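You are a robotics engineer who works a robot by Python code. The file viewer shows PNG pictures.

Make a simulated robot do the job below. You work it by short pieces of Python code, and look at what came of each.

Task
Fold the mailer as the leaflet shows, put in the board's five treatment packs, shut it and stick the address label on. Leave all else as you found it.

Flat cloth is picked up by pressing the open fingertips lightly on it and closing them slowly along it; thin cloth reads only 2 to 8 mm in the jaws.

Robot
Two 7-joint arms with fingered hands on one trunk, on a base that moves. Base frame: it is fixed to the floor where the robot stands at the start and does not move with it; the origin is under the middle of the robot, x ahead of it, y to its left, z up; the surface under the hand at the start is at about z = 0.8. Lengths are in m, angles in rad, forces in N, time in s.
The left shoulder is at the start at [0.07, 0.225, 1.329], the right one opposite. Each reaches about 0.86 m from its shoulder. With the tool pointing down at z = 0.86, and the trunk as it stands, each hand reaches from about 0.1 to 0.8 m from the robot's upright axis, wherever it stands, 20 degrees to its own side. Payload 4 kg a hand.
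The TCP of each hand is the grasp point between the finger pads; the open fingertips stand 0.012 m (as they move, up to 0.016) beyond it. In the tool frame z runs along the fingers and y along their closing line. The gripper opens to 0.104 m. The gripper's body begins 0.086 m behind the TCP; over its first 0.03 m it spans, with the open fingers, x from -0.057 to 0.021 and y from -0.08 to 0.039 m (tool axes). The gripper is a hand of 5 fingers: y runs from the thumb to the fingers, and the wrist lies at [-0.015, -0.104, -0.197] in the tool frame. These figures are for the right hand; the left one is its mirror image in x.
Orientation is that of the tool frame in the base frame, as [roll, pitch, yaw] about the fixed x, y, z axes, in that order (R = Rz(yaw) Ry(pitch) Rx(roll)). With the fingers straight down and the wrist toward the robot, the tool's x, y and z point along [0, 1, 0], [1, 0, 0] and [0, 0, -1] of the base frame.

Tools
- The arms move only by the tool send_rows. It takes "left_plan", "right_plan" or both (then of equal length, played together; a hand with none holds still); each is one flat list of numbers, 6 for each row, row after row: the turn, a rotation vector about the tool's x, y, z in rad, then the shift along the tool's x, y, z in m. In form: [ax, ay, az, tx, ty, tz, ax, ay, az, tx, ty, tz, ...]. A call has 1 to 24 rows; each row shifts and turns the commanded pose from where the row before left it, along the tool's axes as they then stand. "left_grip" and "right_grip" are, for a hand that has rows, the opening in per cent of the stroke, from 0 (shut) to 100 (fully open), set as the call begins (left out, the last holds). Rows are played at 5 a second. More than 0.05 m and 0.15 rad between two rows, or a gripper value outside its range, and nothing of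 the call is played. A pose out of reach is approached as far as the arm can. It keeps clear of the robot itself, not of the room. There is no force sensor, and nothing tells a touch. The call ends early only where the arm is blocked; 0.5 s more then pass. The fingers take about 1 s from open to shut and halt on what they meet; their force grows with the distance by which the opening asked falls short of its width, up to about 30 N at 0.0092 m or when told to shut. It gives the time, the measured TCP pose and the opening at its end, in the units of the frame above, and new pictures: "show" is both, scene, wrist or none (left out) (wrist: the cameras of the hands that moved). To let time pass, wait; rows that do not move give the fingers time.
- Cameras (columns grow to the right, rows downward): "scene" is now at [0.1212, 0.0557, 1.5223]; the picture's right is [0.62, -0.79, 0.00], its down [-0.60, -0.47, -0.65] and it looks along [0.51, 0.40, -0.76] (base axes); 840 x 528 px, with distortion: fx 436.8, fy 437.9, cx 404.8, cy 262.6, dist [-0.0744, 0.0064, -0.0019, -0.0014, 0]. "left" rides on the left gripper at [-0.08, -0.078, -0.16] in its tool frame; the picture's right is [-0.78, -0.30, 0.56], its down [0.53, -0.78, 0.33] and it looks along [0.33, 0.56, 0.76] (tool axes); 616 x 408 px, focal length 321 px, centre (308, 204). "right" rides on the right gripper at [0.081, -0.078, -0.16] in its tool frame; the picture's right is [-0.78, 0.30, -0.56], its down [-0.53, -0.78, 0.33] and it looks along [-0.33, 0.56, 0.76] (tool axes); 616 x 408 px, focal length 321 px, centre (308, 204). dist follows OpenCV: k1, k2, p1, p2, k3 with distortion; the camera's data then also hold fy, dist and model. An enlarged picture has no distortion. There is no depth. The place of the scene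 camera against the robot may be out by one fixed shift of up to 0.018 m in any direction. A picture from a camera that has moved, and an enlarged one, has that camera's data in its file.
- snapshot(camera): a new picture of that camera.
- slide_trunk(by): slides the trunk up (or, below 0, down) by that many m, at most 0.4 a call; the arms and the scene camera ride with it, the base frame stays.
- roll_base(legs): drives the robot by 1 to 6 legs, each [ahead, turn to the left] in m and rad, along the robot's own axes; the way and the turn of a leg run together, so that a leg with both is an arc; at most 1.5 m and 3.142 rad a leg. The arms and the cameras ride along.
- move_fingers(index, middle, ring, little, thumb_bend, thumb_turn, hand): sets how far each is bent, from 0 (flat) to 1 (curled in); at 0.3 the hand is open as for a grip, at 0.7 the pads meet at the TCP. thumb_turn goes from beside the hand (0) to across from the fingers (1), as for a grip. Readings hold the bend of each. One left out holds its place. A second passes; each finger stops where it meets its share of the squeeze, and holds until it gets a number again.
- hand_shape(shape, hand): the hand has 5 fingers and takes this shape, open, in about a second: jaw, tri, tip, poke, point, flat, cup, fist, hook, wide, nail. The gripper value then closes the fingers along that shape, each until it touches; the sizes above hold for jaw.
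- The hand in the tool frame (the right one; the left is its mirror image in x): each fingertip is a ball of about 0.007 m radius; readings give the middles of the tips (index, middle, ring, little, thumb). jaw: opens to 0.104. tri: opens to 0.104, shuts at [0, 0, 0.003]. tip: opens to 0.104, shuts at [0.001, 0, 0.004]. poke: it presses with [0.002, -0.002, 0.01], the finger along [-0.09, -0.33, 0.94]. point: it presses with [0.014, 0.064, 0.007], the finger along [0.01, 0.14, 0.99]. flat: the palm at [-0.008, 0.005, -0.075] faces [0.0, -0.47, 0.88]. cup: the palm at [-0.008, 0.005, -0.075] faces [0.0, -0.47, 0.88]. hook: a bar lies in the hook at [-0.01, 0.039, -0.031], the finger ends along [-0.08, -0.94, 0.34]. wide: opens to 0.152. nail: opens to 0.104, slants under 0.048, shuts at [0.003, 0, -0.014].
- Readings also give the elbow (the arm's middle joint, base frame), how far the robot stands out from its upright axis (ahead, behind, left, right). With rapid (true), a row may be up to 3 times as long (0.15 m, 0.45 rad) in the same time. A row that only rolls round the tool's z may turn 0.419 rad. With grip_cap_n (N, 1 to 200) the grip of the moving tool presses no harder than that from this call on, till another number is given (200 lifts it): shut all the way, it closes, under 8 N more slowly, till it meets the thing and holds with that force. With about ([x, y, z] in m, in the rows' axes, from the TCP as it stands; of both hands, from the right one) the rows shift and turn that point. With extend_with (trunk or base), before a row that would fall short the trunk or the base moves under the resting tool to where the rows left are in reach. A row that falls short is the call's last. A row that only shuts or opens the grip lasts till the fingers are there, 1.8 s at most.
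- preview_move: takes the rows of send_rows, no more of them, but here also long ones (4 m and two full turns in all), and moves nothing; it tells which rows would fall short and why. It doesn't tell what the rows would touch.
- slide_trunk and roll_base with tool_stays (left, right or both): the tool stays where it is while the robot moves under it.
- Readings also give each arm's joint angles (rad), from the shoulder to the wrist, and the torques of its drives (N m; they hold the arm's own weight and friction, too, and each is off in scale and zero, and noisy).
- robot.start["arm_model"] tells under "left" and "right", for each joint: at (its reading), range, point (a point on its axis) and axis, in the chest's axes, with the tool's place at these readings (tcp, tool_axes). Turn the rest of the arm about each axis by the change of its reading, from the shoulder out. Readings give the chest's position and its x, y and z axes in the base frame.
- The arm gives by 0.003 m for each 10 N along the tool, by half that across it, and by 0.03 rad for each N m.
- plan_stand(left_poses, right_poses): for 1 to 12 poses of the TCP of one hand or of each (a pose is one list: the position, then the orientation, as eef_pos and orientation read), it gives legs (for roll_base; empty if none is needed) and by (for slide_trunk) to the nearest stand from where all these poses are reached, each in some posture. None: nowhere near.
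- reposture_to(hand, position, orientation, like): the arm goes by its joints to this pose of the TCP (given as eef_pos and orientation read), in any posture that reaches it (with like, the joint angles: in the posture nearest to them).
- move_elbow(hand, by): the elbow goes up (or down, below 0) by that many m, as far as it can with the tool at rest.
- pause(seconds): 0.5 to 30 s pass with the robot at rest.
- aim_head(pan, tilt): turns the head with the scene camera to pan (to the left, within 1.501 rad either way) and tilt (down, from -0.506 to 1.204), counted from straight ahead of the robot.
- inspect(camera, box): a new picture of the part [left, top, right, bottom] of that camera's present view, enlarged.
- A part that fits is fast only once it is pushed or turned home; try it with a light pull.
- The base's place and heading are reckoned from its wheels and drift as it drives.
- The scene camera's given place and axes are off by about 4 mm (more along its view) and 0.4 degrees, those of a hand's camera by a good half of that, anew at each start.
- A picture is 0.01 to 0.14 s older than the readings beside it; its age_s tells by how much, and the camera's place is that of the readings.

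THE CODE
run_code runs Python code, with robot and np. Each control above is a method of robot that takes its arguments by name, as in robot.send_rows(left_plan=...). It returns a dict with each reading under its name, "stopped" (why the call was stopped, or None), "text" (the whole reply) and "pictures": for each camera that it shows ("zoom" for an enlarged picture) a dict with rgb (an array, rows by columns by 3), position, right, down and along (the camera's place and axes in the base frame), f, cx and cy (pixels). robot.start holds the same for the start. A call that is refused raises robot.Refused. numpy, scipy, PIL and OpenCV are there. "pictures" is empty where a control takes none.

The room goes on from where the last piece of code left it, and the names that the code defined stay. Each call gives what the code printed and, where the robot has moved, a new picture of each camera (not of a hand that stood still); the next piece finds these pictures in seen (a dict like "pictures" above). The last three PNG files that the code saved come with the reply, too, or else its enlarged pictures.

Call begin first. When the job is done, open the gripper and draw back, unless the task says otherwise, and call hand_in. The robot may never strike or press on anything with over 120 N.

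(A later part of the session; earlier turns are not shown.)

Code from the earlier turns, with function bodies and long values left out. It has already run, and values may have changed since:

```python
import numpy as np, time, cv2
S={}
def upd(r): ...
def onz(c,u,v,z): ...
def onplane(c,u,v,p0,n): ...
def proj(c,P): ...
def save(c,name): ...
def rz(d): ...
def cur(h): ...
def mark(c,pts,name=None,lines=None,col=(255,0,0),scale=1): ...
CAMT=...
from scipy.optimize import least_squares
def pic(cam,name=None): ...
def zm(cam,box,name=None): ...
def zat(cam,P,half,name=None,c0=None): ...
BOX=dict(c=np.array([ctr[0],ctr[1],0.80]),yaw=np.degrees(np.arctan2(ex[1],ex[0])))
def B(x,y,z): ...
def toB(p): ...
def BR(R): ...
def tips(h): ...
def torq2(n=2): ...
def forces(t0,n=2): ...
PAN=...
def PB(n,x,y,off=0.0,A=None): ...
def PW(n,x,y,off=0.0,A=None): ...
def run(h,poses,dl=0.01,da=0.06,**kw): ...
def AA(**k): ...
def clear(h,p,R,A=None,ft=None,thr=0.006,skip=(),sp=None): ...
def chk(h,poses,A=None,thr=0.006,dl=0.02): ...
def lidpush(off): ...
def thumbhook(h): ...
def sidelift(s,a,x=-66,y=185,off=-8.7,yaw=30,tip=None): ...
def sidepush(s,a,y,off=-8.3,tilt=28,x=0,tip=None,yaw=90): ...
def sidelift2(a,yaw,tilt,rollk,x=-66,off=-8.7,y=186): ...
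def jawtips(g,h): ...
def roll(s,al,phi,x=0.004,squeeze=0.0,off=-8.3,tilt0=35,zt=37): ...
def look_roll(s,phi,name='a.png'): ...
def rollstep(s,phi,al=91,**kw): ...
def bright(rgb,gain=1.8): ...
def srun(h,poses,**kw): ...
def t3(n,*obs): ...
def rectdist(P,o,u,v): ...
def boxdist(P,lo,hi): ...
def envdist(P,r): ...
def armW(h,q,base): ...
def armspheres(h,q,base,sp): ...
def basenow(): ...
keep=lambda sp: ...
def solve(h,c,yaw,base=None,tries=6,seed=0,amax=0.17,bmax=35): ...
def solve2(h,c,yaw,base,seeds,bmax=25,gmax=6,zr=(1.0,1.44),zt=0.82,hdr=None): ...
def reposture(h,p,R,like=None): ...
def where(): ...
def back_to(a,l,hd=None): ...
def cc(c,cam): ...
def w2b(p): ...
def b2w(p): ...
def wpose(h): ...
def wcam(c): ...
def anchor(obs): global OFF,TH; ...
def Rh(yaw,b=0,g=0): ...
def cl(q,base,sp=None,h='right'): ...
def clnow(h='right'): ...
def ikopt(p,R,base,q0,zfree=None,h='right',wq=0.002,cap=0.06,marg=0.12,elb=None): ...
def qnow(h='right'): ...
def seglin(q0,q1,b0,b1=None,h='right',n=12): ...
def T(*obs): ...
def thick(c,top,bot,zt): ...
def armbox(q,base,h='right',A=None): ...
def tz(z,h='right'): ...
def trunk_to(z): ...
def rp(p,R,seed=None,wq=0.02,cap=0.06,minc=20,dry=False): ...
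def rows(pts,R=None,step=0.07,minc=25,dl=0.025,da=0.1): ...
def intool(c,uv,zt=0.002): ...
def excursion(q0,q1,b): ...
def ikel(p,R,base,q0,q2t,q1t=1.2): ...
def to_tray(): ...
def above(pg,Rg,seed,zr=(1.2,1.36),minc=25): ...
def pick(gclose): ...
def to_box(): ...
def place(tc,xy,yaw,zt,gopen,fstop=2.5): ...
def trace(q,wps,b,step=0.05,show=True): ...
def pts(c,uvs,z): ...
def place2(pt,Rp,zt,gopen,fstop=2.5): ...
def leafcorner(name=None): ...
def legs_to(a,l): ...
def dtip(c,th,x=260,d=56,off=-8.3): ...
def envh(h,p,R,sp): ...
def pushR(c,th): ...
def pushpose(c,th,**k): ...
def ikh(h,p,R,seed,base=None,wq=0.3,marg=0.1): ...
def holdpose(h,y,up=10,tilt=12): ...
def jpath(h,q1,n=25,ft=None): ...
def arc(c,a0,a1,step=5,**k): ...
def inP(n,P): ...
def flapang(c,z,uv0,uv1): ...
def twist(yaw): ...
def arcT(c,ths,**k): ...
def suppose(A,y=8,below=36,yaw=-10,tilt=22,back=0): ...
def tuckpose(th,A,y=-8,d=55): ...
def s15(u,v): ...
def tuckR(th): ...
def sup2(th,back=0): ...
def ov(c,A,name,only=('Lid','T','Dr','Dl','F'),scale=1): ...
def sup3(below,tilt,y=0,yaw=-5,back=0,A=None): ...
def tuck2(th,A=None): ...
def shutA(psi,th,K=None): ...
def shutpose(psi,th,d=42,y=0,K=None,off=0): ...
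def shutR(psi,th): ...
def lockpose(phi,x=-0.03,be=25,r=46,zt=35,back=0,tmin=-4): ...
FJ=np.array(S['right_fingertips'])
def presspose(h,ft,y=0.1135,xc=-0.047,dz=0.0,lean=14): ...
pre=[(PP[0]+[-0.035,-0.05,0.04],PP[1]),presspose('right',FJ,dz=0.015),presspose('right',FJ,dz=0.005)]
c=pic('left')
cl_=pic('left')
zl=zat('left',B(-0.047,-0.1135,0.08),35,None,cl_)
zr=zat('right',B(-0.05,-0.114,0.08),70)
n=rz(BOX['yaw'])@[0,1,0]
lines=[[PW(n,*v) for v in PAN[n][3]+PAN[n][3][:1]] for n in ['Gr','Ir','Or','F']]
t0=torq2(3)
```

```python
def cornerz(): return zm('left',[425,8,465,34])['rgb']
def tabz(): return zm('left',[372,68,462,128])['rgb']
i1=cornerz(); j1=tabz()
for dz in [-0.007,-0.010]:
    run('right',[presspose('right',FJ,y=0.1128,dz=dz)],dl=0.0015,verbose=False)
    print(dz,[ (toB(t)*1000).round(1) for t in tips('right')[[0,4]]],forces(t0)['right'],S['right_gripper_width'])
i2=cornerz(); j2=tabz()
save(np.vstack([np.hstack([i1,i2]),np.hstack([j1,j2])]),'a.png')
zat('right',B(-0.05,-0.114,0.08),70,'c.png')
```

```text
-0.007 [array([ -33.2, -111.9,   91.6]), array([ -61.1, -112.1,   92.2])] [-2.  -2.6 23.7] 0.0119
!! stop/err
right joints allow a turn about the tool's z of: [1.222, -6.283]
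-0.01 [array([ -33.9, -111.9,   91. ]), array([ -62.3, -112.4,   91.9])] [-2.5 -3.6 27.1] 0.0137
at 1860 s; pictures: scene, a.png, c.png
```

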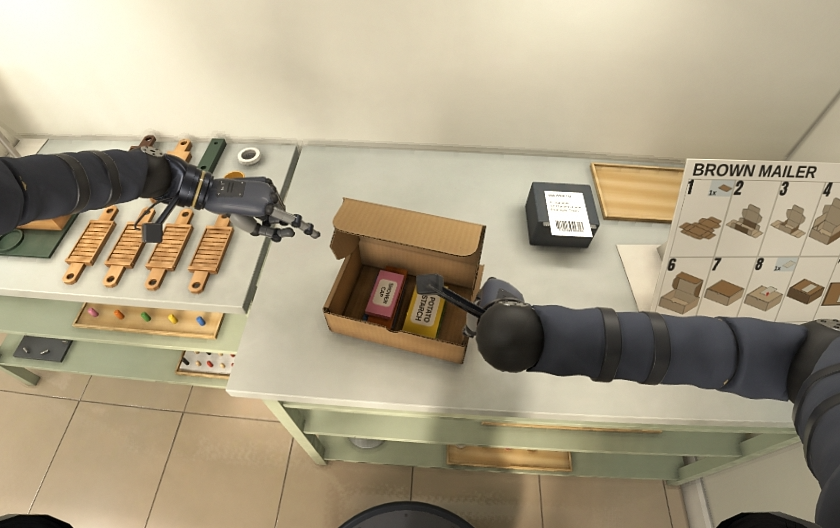

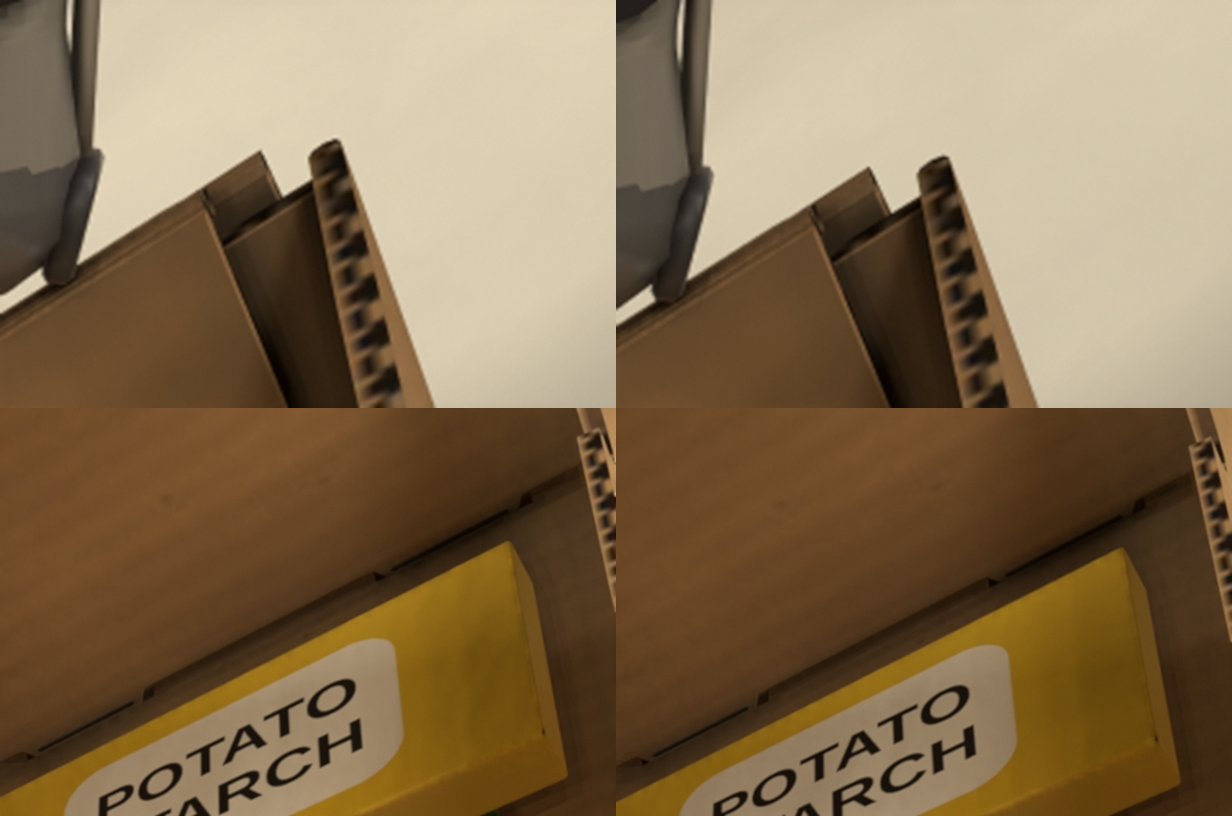

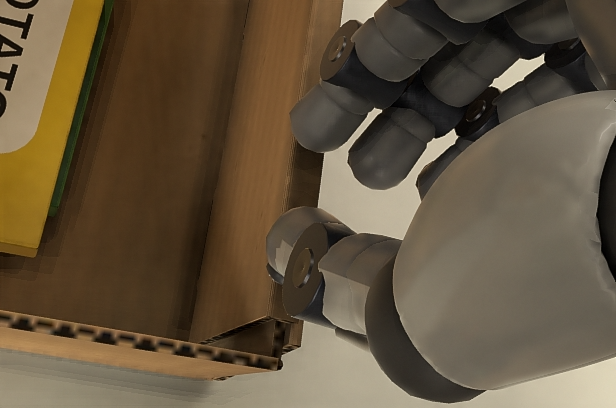

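```python
for dz in [-0.014,-0.018]:
    run('right',[presspose('right',FJ,y=0.1135,dz=dz)],dl=0.0015,verbose=False)
    print(dz,[ (toB(t)*1000).round(1) for t in tips('right')[[0,4]]],forces(t0)['right'],S['right_gripper_width'])
i3=cornerz(); j3=tabz()
upd(robot.pause(seconds=25))
i4=cornerz(); j4=tabz()
print([ (toB(t)*1000).round(1) for t in tips('right')[[0,4]]],forces(t0)['right'])
save(np.vstack([np.hstack([i3,i4]),np.hstack([j3,j4])]),'a.png')
zat('right',B(-0.05,-0.114,0.08),70,'c.png')
```

```text
!! stop/err
right joints allow a turn about the tool's z of: [1.222, -6.283]
-0.014 [array([ -33.9, -113.4,   90.8]), array([ -62. , -112.4,   91. ])] [-3.2 -3.7 34.9] 0.0129
!! stop/err
right joints allow a turn about the tool's z of: [1.222, -6.283]
-0.018 [array([ -35.1, -112.8,   92.1]), array([ -62.9, -113.4,   91.6])] [-5.1 -3.9 42.8] 0.0129
[array([ -46.9, -111.5,   91.8]), array([ -56.6, -113.9,   91.7])] [-9.  -2.2 36. ]
at 1890 s; pictures: scene, right, a.png, c.png
```

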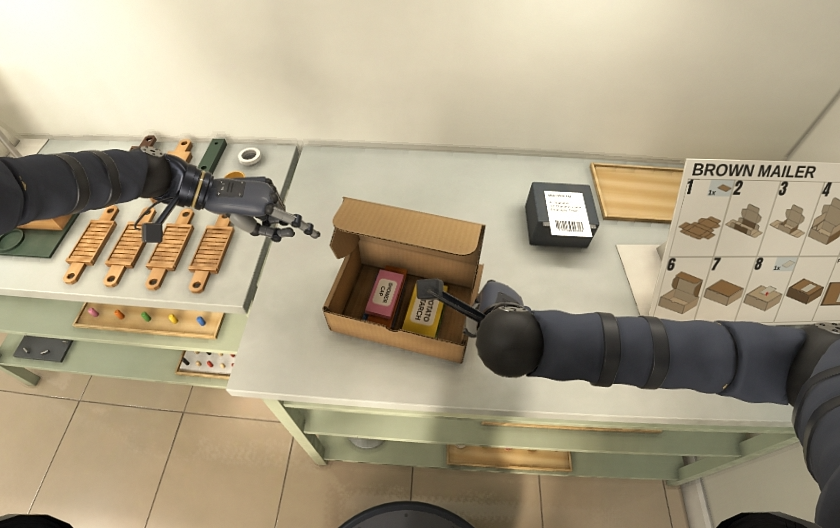

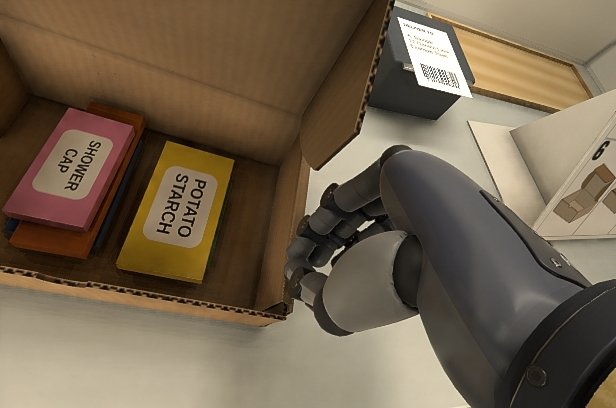

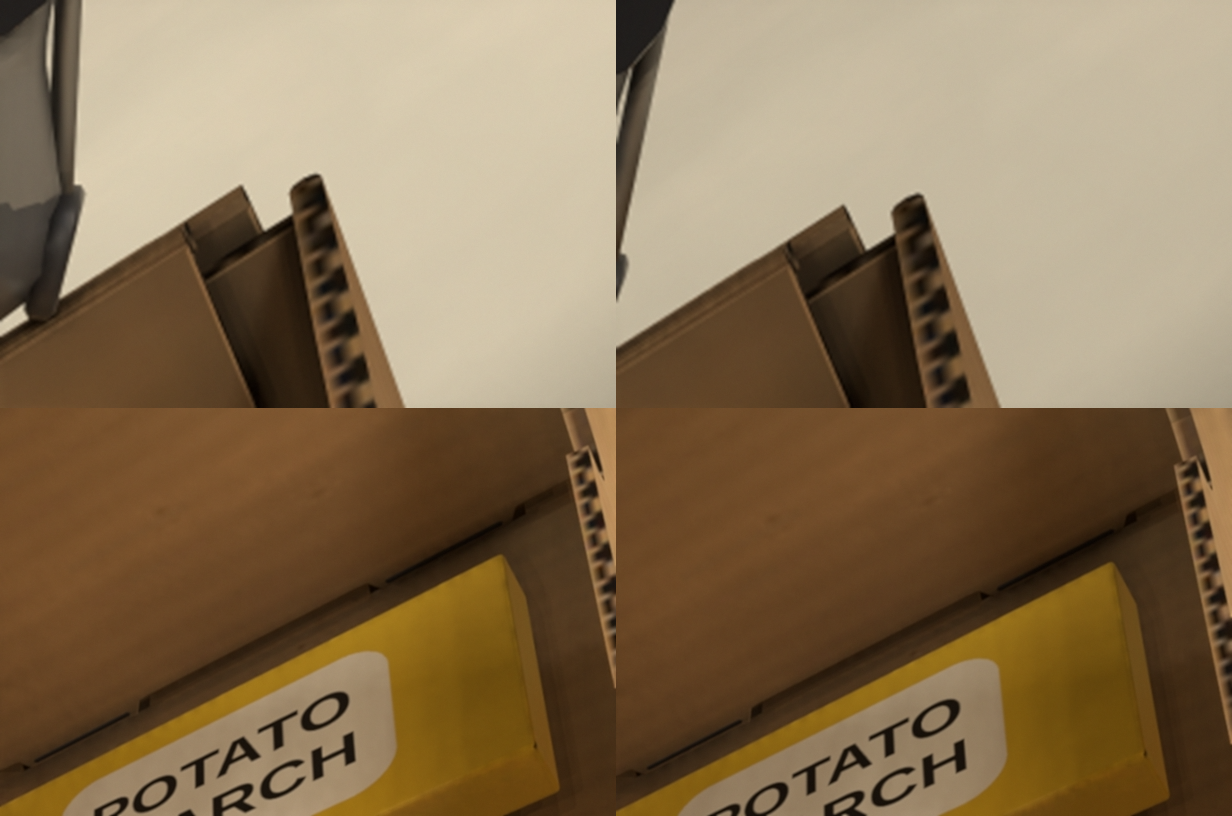

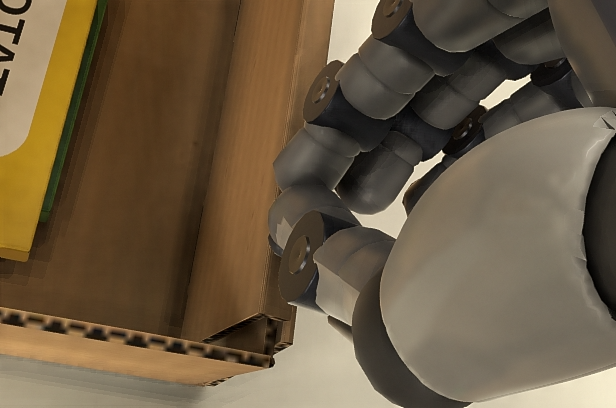

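```python
run('right',[presspose('right',FJ,y=0.1135,dz=-0.003)],dl=0.004,verbose=False)
run('right',[presspose('right',FJ,y=0.115,dz=0.018)],dl=0.004)
i5=cornerz(); j5=tabz()
k1=zm('left',[420,78,456,102])['rgb']; k2=zm('left',[372,102,408,126])['rgb']
save(np.vstack([np.hstack([i5,j5]),np.hstack([k2,k1])]),'a.png')
print(S['right_fingertips'])
```

```text
right at [0.5509 0.2911 0.9086] err [-1.2297 -0.0094  0.1467] mm rot [-0.3  0.3 -0. ] w 0.0121
[[0.0059, 0.0125, 0.0039], [-0.0113, 0.0137, 0.0047], [-0.0274, 0.0146, 0.0007], [-0.0417, 0.0157, -0.0124], [0.0, -0.0137, 0.003]]
at 1892 s; pictures: scene, right, left, a.png
```

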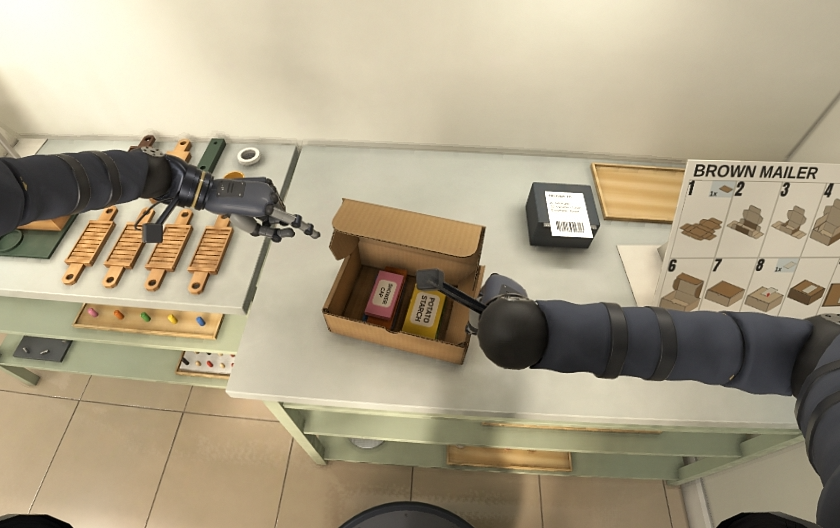

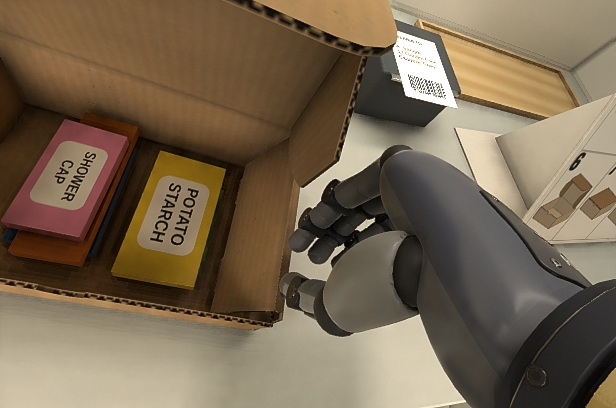

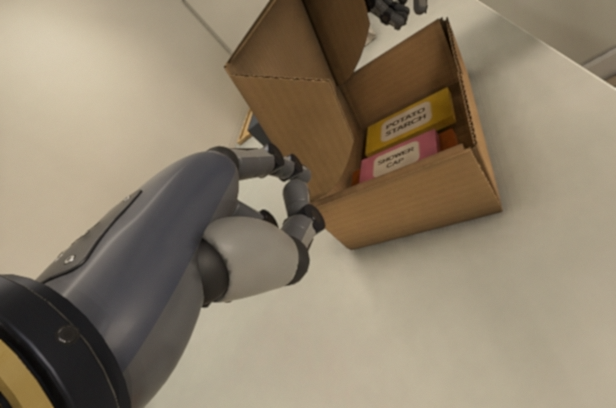

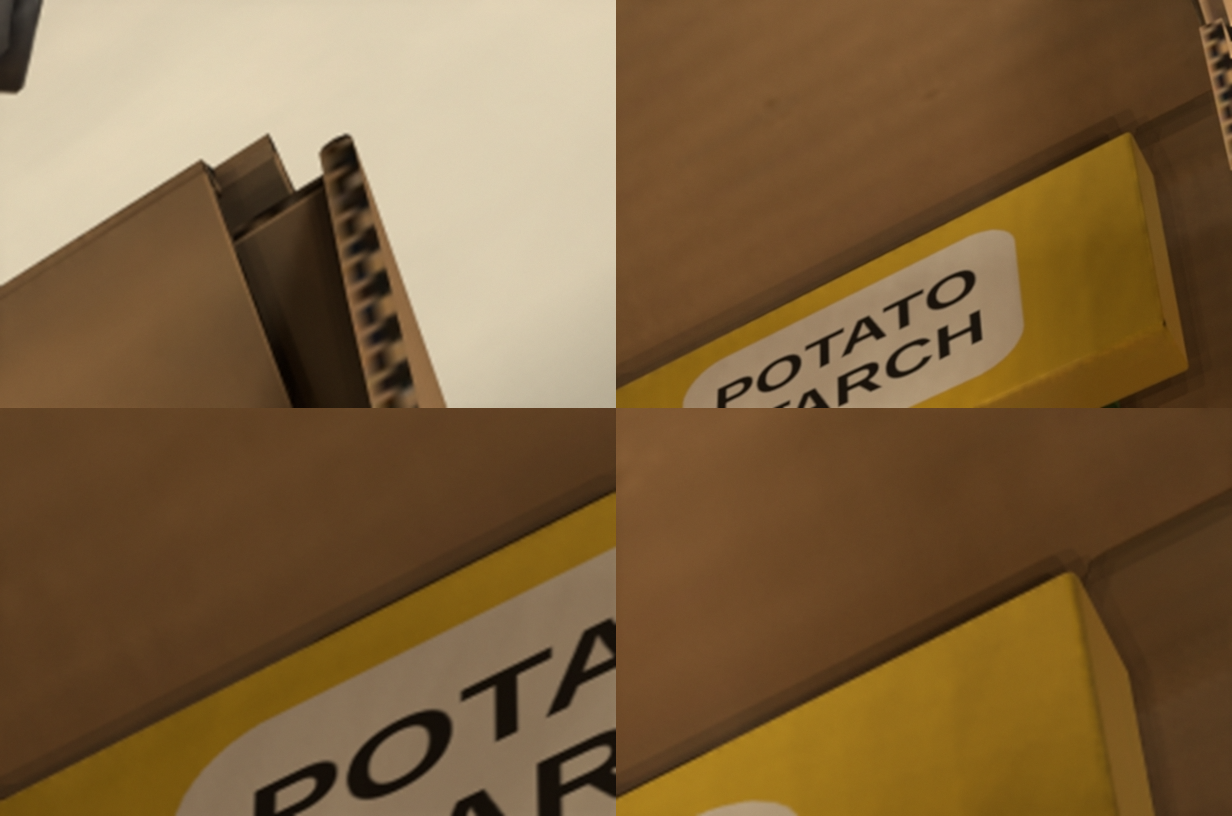

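```python
cr=pic('right'); print(toB(cr['position']), toB(pic('left')['position']))
z1=zat('right',B(-0.04,-0.095,0.003),34,'a.png',cr)
z2=zat('right',B(0.04,-0.095,0.003),34,'b.png',cr)
# pre-press corner at the same scale as i1
u0,v0=proj(cl_,B(-0.047,-0.1135,0.08))[0]; print(u0,v0,zl['f'],zl['cx'],zl['cy'])
zc=zm('left',[425,8,465,34]); 
U,V=np.meshgrid(np.arange(616),np.arange(408))
D=np.array(zc['right'])*((U-zc['cx'])/zc['f'])[...,None]+np.array(zc['down'])*((V-zc['cy'])/zc['f'])[...,None]+np.array(zc['along'])
uv=proj(zl,zl['position']+D.reshape(-1,3)).astype(np.float32)
i0=cv2.remap(zl['rgb'],uv[:,0].reshape(408,616),uv[:,1].reshape(408,616),cv2.INTER_CUBIC)
def crop(i,u,v): return cv2.resize(i[v-50:v+130,u-130:u+110],None,fx=2,fy=2,interpolation=cv2.INTER_CUBIC)
save(np.vstack([np.hstack([crop(i0,268,135),crop(i1,261,151),crop(i2,252,167)]),np.hstack([crop(i3,242,187),crop(i4,227,206),crop(i5,268,136)])]),'c.png')
```

```text
[-0.1118 -0.059   0.2828] [-0.1113  0.3149  0.2481]
416.9317329673958 34.171750902635864 1870.1 -324.4 1189.0
at 1892 s; pictures: a.png, b.png, c.png
```

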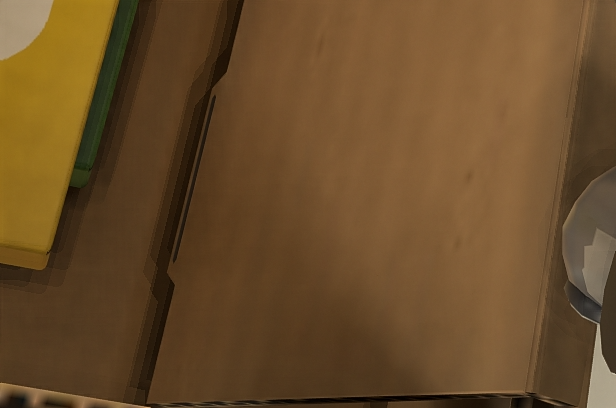

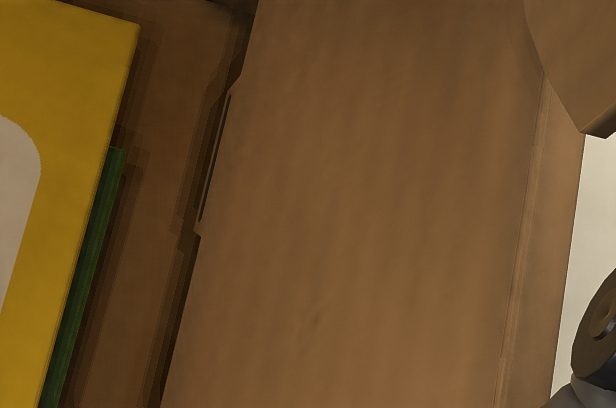

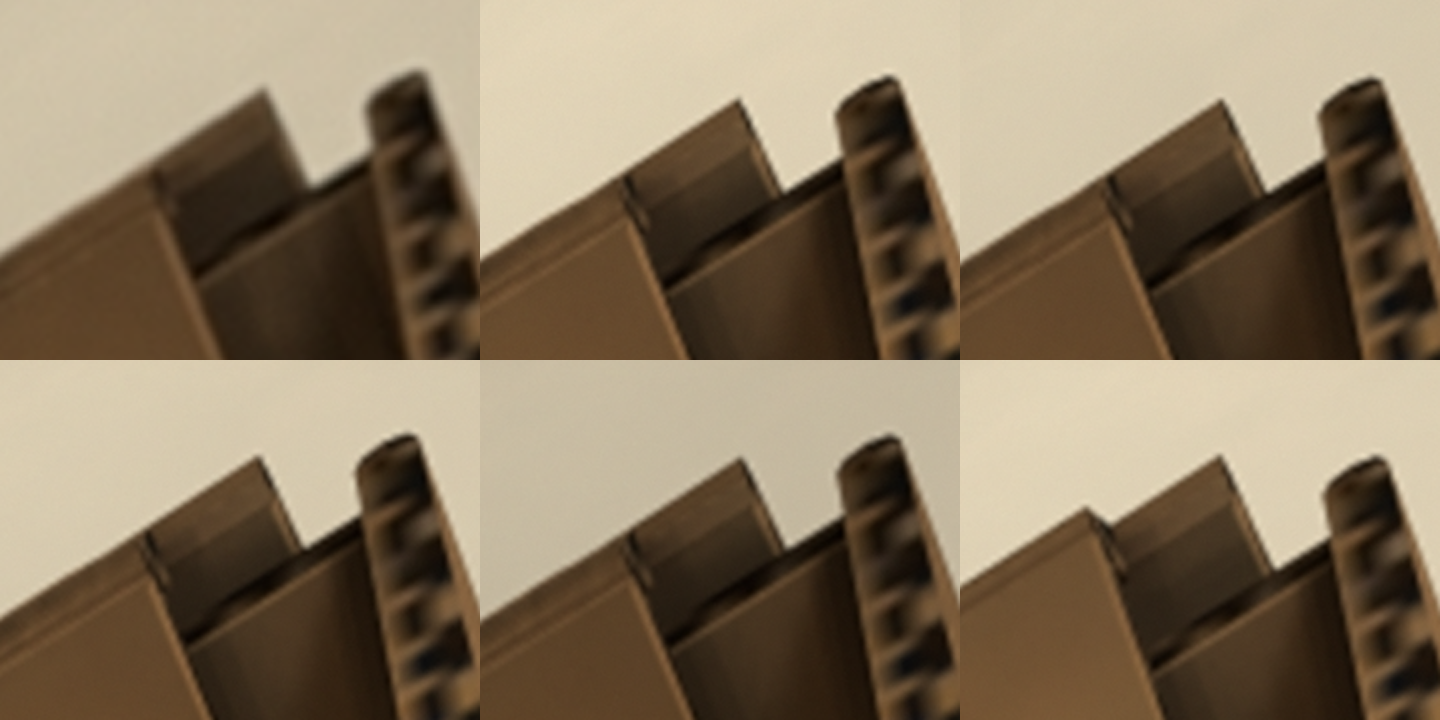

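```python
p,R=cur('right'); cp=p+R@CAMT['right']['p']
R2=rz(28)@R; cp2=cp+np.array([-0.015,0.0,0.0]); p2=cp2-R2@CAMT['right']['p']
pre=[(p+[-0.03,0,0.015],R),(p2+[-0.0,0,0.02],R2)]
print(toB(p2))
m=chk('right',pre,A=AA(Or=85,Gr=63,Ir=100),thr=0.02)
```

```text
[-0.0425 -0.0863  0.1085]
clear right {'Dr:mid1': -9, 'Dr:ring1': -9, 'Dr:ring2': -9, 'Dr:ring3': -5, 'Dr:mid2': -4, 'Dr:idx1': -1, 'Dr:idx2': 3, 'Dr:palm': 5, 'Dr:mid3': 6, 'T:palm': 6, 'Dr:lit2': 6, 'Dr:lit3': 6, 'Dr:ringT': 8, 'Dr:litT': 8, 'Dr:lit1': 10, 'Dr:idx3': 17, 'T:idx1': 18, 'Dr:midT': 19, 'T:mid1': 20} | every row is in reach
at 1892 s; pictures: scene
```

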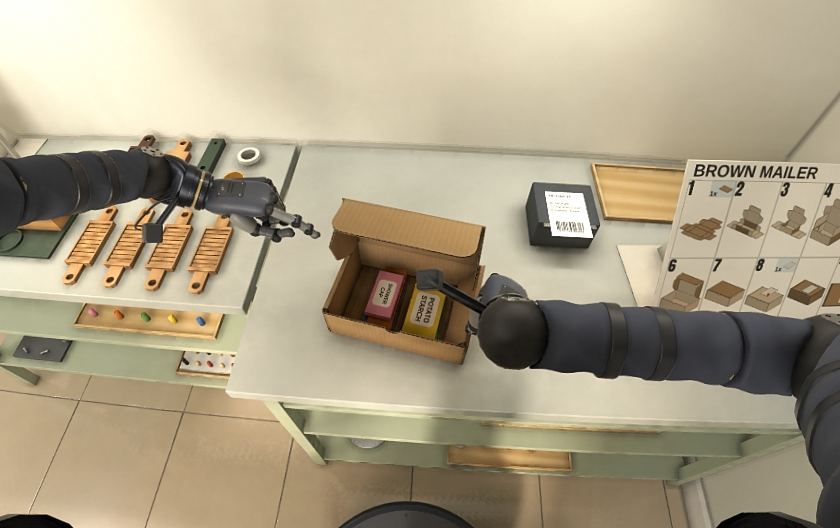

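```python
zs=zat('scene',B(-0.075,-0.108,0.06),22,'a.png')
zq=zat('right',B(-0.07,-0.105,0.05),50,'b.png')
zc=zm('left',[415,5,490,105],'c.png')
```

```text
at 1892 s; pictures: a.png, b.png, c.png
```

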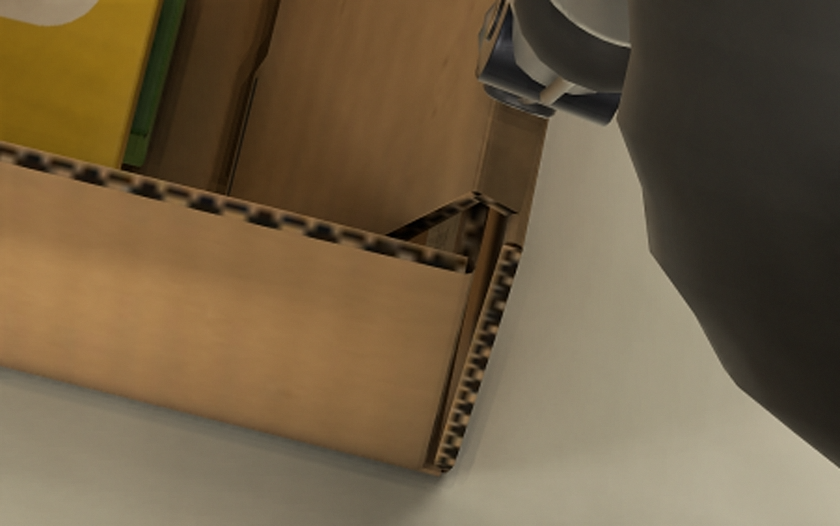

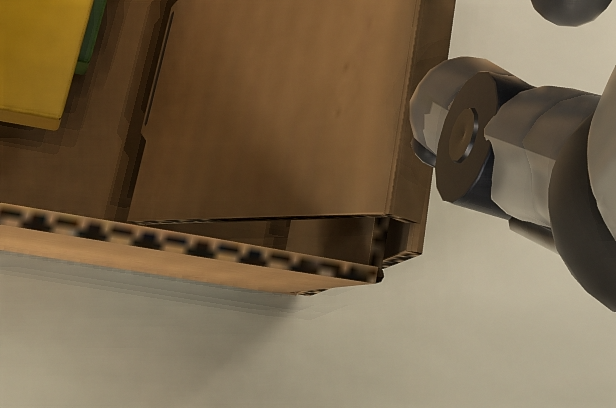

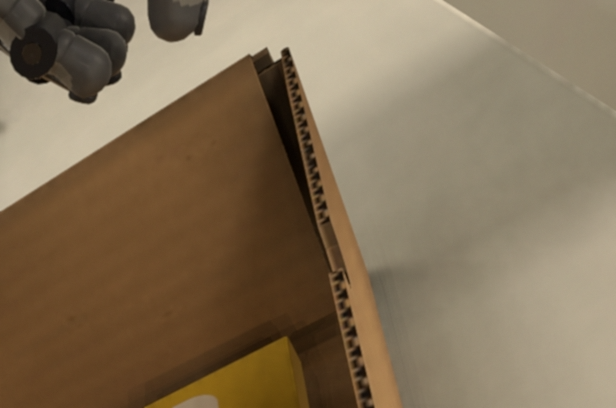

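```python
def relfit(views,free,A0):
    # views: (cam, [(panel,(x,y,off),uv)...]); a pixel offset per view is free
    def f(x):
        A=dict(A0); A.update(zip(free,x)); out=[]
        for k,(c,ob) in enumerate(views):
            o=x[len(free)+2*k:len(free)+2*k+2]
            for n,xy,uv in ob:
                P=PW(n,*xy,A=A); sc=np.linalg.norm(P-c['position'])/c['f']*1000
                out+=list((proj(c,P)[0]+o-uv)*sc)
        return out
    s=least_squares(f,[A0[n] for n in free]+[0]*(2*len(views)))
    print(dict(zip(free,s.x.round(1))),s.x[len(free):].round(0),np.linalg.norm(np.reshape(s.fun,(-1,2)),axis=1).round(1))
    A=dict(A0); A.update(zip(free,s.x)); return A
V=[(zq,[('F',(-154,-115,0),(379,274)),('Or',(-77.5,-197,-1),(423,252)),('Ir',(-74,-203,-1),(387,214)),('Ir',(-71,-278,-1),(127,221)),('Or',(-77.5,-118.5,-1),(300,295))]),
   (zs,[('F',(-154,-115,0),(466,264)),('Or',(-77.5,-197,-1),(522,246)),('Ir',(-74,-203,-1),(474,193)),('Or',(-77.5,-118.5,-1),(452,472))]),
   (zc,[('F',(-154,-115,0),(285,49)),('Or',(-77.5,-197,-1),(268,47)),('Ir',(-74,-203,-1),(250,55))])]
Ap=relfit(V,['Or','Gr','Ir','F'],AA(Or=87,Gr=63,Ir=95))
print(PB('Ir',0,-278,0,Ap)*1000,PB('Ir',0,-282,0,Ap)*1000)
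```

```text
{'Or': np.float64(89.0), 'Gr': np.float64(63.0), 'Ir': np.float64(92.6), 'F': np.float64(85.9)} [-20.   3.  -9.  -2.   5.   4.] [0.3 0.6 0.2 0.3 0.5 0.5 0.7 0.1 0.7 0.1 0.6 0.5]
[  0.     -82.3488  14.5839] [  0.     -80.6299  10.972 ]
at 1892 s; pictures: none, as the robot has not moved
```

```python
def camof(h,P):
    p,R=P; c0=robot.start['pictures'][h] if 0 else None
    s=1 if h=='right' else -1
    return dict(position=p+R@CAMT[h]['p'],right=R@np.array([-0.78,0.30*s,-0.56*s]),down=R@np.array([-0.53*s,-0.78,0.33]),along=R@CAMT[h]['along'],f=321,cx=308,cy=204)
p,R=cur('right')
R2=BR(Rh(35,0,0)); P2=(B(-0.105,-0.03,0.105),R2)
c2=camof('right',P2); print(toB(c2['position']),proj(c2,[B(-0.04,0.11,0),B(0.04,0.11,0),B(-0.04,-0.11,0),B(0.04,-0.11,0)]))
pre=[(p+[-0.05,0.01,0.01],R),P2]
m=chk('right',pre,A=Ap,thr=0.02)
```

```text
[-0.2154 -0.0084  0.265 ] [[225.8864 128.3658]
 [285.0359 115.8142]
 [329.3231 326.5448]
 [375.4782 285.2009]]
clear right {'Dr:idx1': 14, 'Dr:idx2': 15, 'F:midT': 15, 'F:mid3': 17, 'F:ringT': 18, 'Gr:thT': 19, 'Ir:thT': 19, 'Gr:idxT': 19, 'Ir:idxT': 19, 'Gr:midT': 20, 'Or:midT': 20, 'F:idxT': 20} | every row is in reach
at 1892 s; pictures: scene
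```

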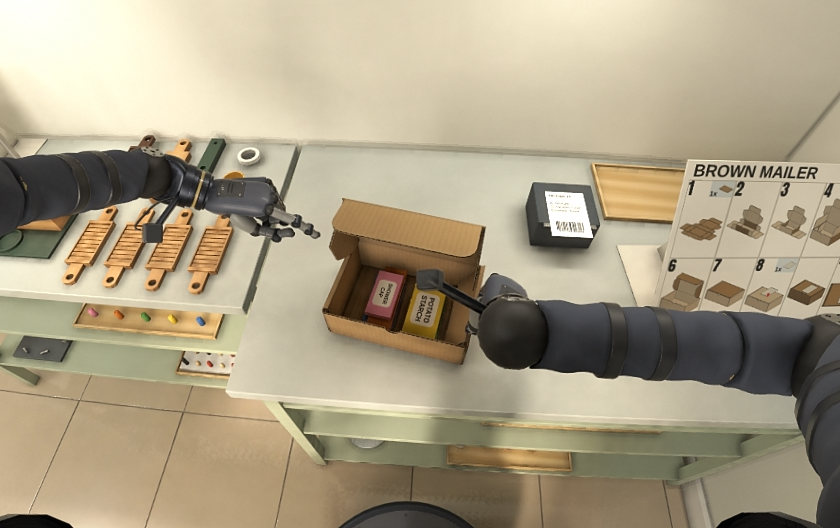

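```python
R2=BR(Rh(10,0,8)); P2=(B(-0.085,-0.055,0.105),R2)
c2=camof('right',P2); print(toB(c2['position']),proj(c2,[B(-0.04,0.11,0),B(0.04,0.11,0),B(-0.04,-0.11,0),B(0.04,-0.11,0)]))
pre=[(p+[-0.05,0.01,0.005],R),P2]
m=chk('right',pre,A=Ap,thr=0.02)
if m>=8:
    srun('right',pre,dl=0.015,da=0.08)
    cr=pic('right')
    zat('right',B(-0.04,0.11,0.003),34,'a.png',cr); zat('right',B(0.04,0.11,0.003),34,'b.png',cr); zat('right',B(-0.075,0.113,0.07),34,'c.png',cr)
```

```text
[-0.1532  0.0152  0.2743] [[123.2767 100.7955]
 [190.8843  53.564 ]
 [312.5993 267.3333]
 [348.574  208.6029]]
clear right {'Dr:idx1': 14, 'F:idxT': 14, 'Dr:idx2': 15, 'Gr:midT': 15, 'Ir:midT': 15, 'F:midT': 15, 'Gr:ringT': 15, 'Ir:ringT': 15, 'Dr:palm': 16, 'Gr:thT': 17, 'Ir:thT': 17, 'Gr:idxT': 17, 'Ir:idxT': 17, 'Gr:mid3': 17, 'Ir:mid3': 17, 'Or:midT': 18, 'Or:ringT': 18, 'Gr:ring3': 18, 'Ir:ring3': 18, 'F:ringT': 19, 'Dr:ring1': 19, 'Or:thT': 20, 'F:idx3': 20} | every row is in reach
right at [0.5279 0.3628 0.904 ] err [-1.2523  0.7114 -1.    ] mm rot [-0.1  0.6  0.1] w 0.0121
at 1895 s; pictures: scene, right, a.png, b.png, c.png
```

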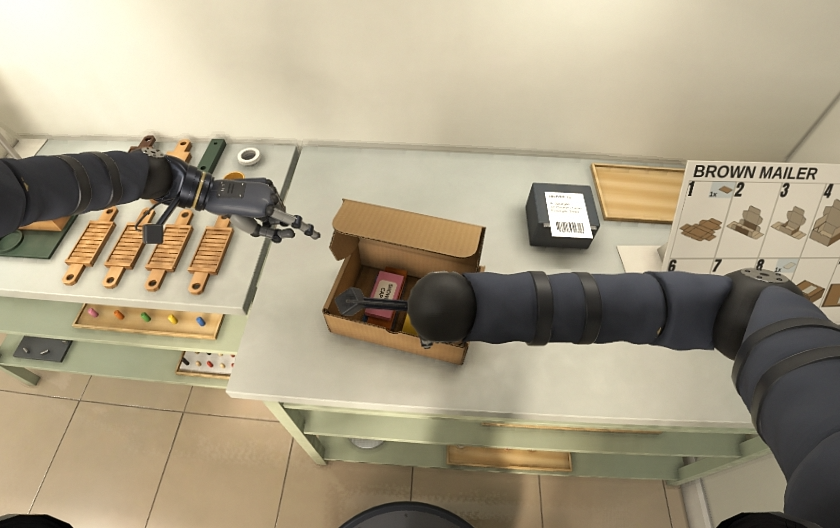

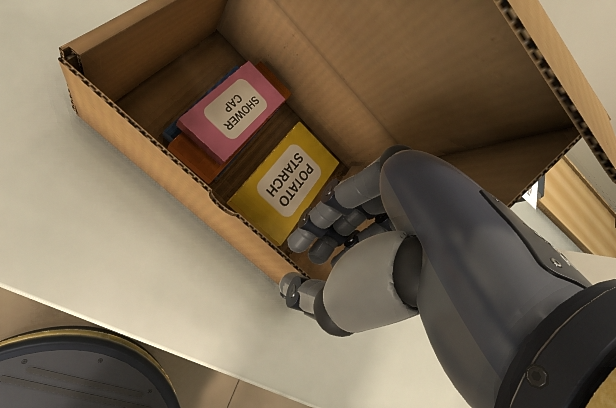

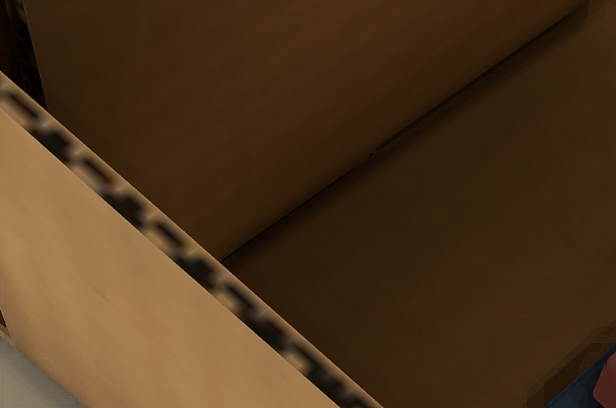

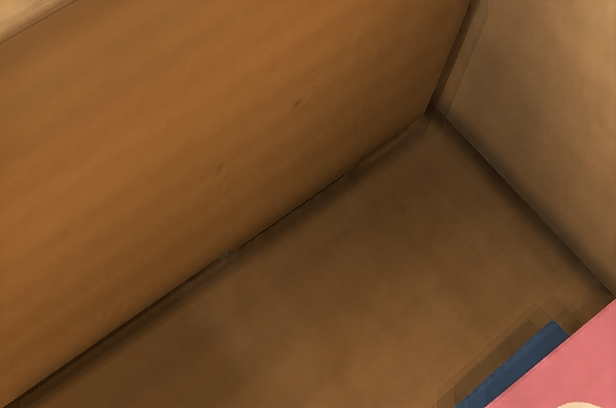

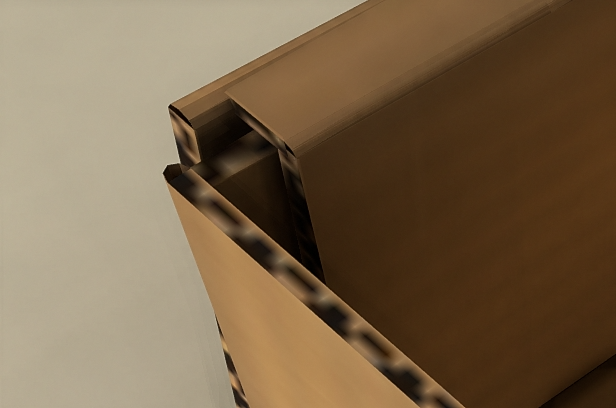

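```python
def bright(c,g=2.6): 
    a=(c['rgb'] if isinstance(c,dict) else c).astype(float); return np.clip(a*g,0,255).astype(np.uint8)
za=zat('right',B(0.025,0.1095,0.003),10,None,cr); zb=zat('right',B(0.056,0.1095,0.003),10,None,cr); zc_=zat('right',B(-0.025,0.1095,0.003),10,None,cr); zd=zat('right',B(0.04,0.1095,0.003),20,None,cr)
save(np.vstack([np.hstack([bright(za),bright(zb)]),np.hstack([bright(zc_,3.5),bright(zd)])]),'a.png')
ze=zat('scene',B(0.04,0.1095,0.003),14); zf=zat('scene',B(-0.075,0.114,0.07),14)
save(np.hstack([bright(ze,2),zf['rgb']]),'b.png')
```

```text
at 1895 s; pictures: a.png, b.png
```

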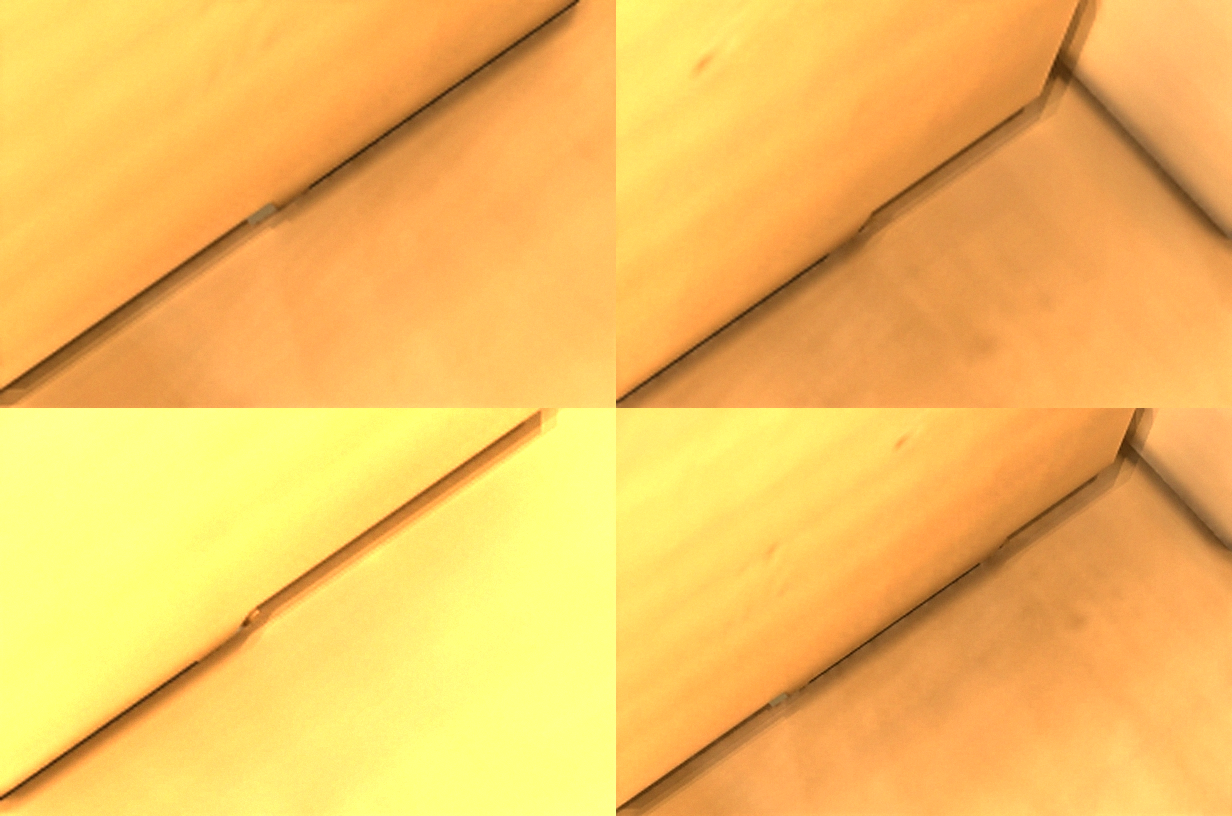

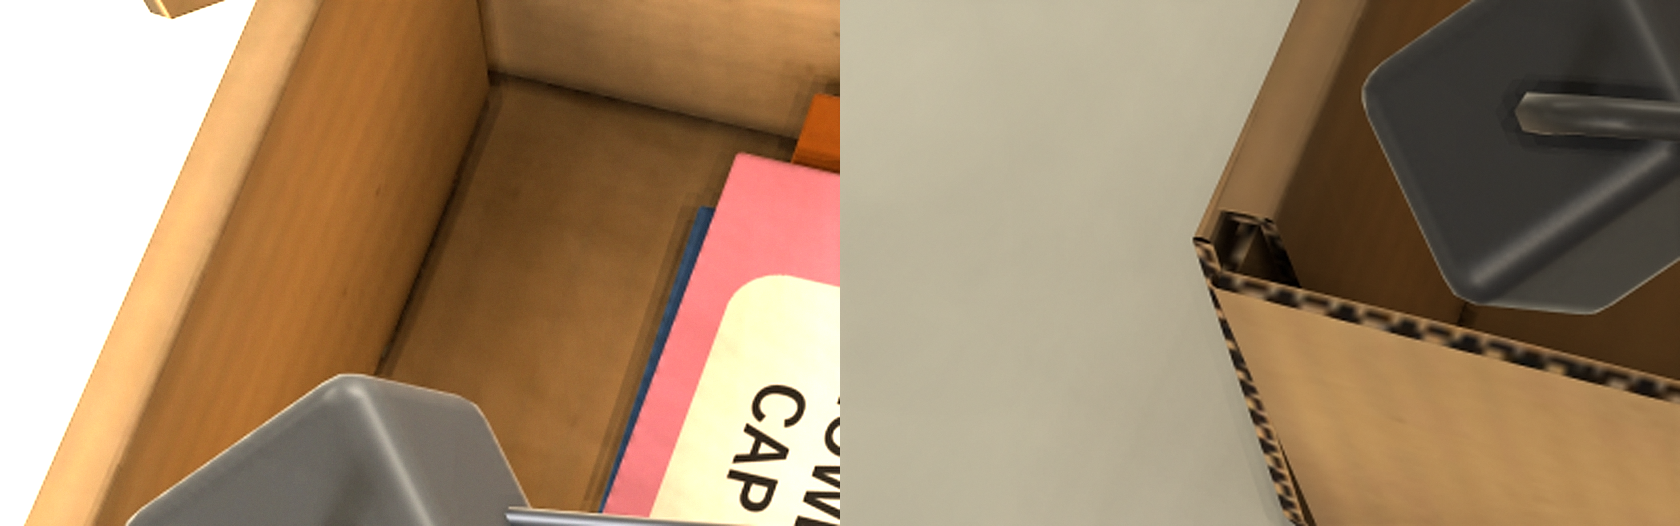

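```python
X=-0.031; BE=30
(P0,R0),g0,A0,tl=lockpose(153,X,BE,back=7); print(toB(P0),g0,tl)
for ph in [156,162,168,174,180]:
    (P,R),g,A,tl=lockpose(ph,X,BE); print(ph,(toB(P)*1000).round(1),round(g,1),round(tl,1),clear('right',P,R,A,ft=jawtips(g,'right'),thr=0.004))
up=-R0[:,2]
for d in [0,0.02,0.04,0.06,0.08]:
    print(d,clear('right',P0+up*d,R0,Ap,ft=jawtips(g0,'right'),thr=0.012))
p,R=cur('right')
pre=[(B(-0.11,-0.10,0.125),R),(P0+up*0.085+np.array([-0.01,-0.0,0]),R0)]
print(toB(pre[1][0]))
chk('right',pre,A=Ap,thr=0.02)
```

```text
[-0.0328 -0.107   0.0448] 40.49363920849277 11.708465297519025
156 [ -32.7 -107.4   42.4] 25.3 9.4 {'Ir:idxT': -1, 'Or:thT': 0, 'Ir:midT': 2, 'FEr:thT': 4}
162 [ -32.8 -109.2   40.9] 21.1 5.8 {'Ir:idxT': 0, 'Or:thT': 0, 'Ir:midT': 1, 'FEr:thT': 4}
168 [ -32.8 -111.2   39.6] 16.8 2.1 {'Ir:idxT': 0, 'Or:thT': 0, 'Ir:midT': 1, 'FEr:thT': 4}
174 [ -32.7 -113.3   38.6] 12.4 -1.8 {'Ir:idxT': 0, 'Or:thT': 0, 'Ir:midT': 1, 'F:idx1': 3, 'Ir:ringT': 4, 'FEr:thT': 4}
180 [ -32.8 -115.5   37.3] 7.8 -4 {'Ir:idxT': 0, 'Or:thT': 0, 'Ir:midT': 1, 'F:idx1': 1, 'Ir:ringT': 2, 'FEr:idxT': 3, 'FEr:midT': 3, 'FEr:thT': 4}
0 {'Or:thT': 7, 'Dr:palm': 8, 'Ir:idxT': 9, 'F:idx1': 11, 'Dr:lit1': 11, 'FEr:thT': 11, 'Ir:midT': 11}
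0.02 {'Or:thT': 10}
0.04 {}
0.06 {}
0.08 {}
[-0.085  -0.1241  0.1168]
clear right {'F:midT': 19, 'F:idxT': 20} | every row is in reach
at 1895 s; pictures: scene
```

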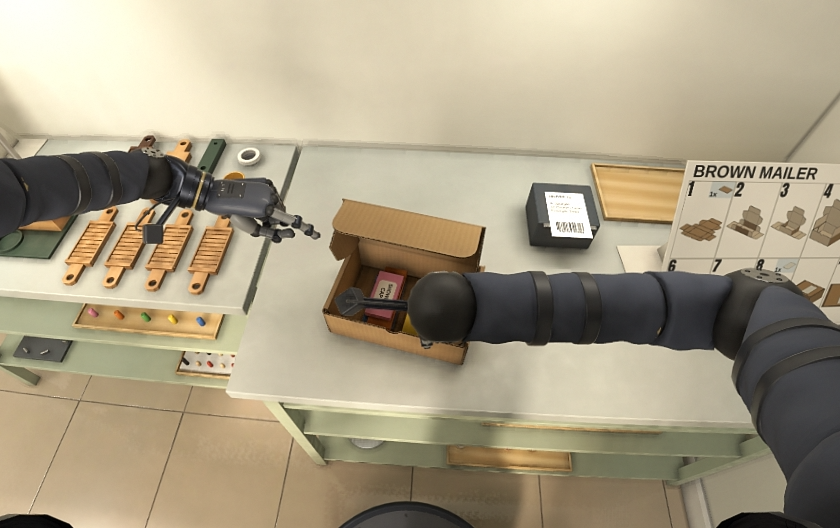

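```python
srun('right',pre,dl=0.02,da=0.1,grips={'right':44})
dn=[(P0+up*0.04,R0),(P0,R0)]
m=chk('right',dn,A=Ap,thr=0.008)
if m>=3: srun('right',dn,dl=0.008)
print([ (toB(t)*1000).round(1) for t in tips('right')])
zm('left',[345,0,500,130],'a.png')
zat('scene',B(-0.06,-0.108,0.06),36,'b.png')
```

```text
right at [0.5119 0.2942 0.9167] err [-2.0492 -0.4123 -0.1436] mm rot [-0.3  0.2  0.3] w 0.0446
clear right {} | every row is in reach
right at [0.5667 0.2986 0.8434] err [-2.0301 -1.2598 -1.3631] mm rot [-0.1  0.3  0.3] w 0.0446
[array([-38.1, -78.4,  43.5]), array([-22.1, -79.4,  51.3]), array([-10.4, -82.2,  62. ]), array([ -3.9, -83. ,  80.6]), array([ -32. , -138.7,   35.2])]
at 1902 s; pictures: scene, right, a.png, b.png
```

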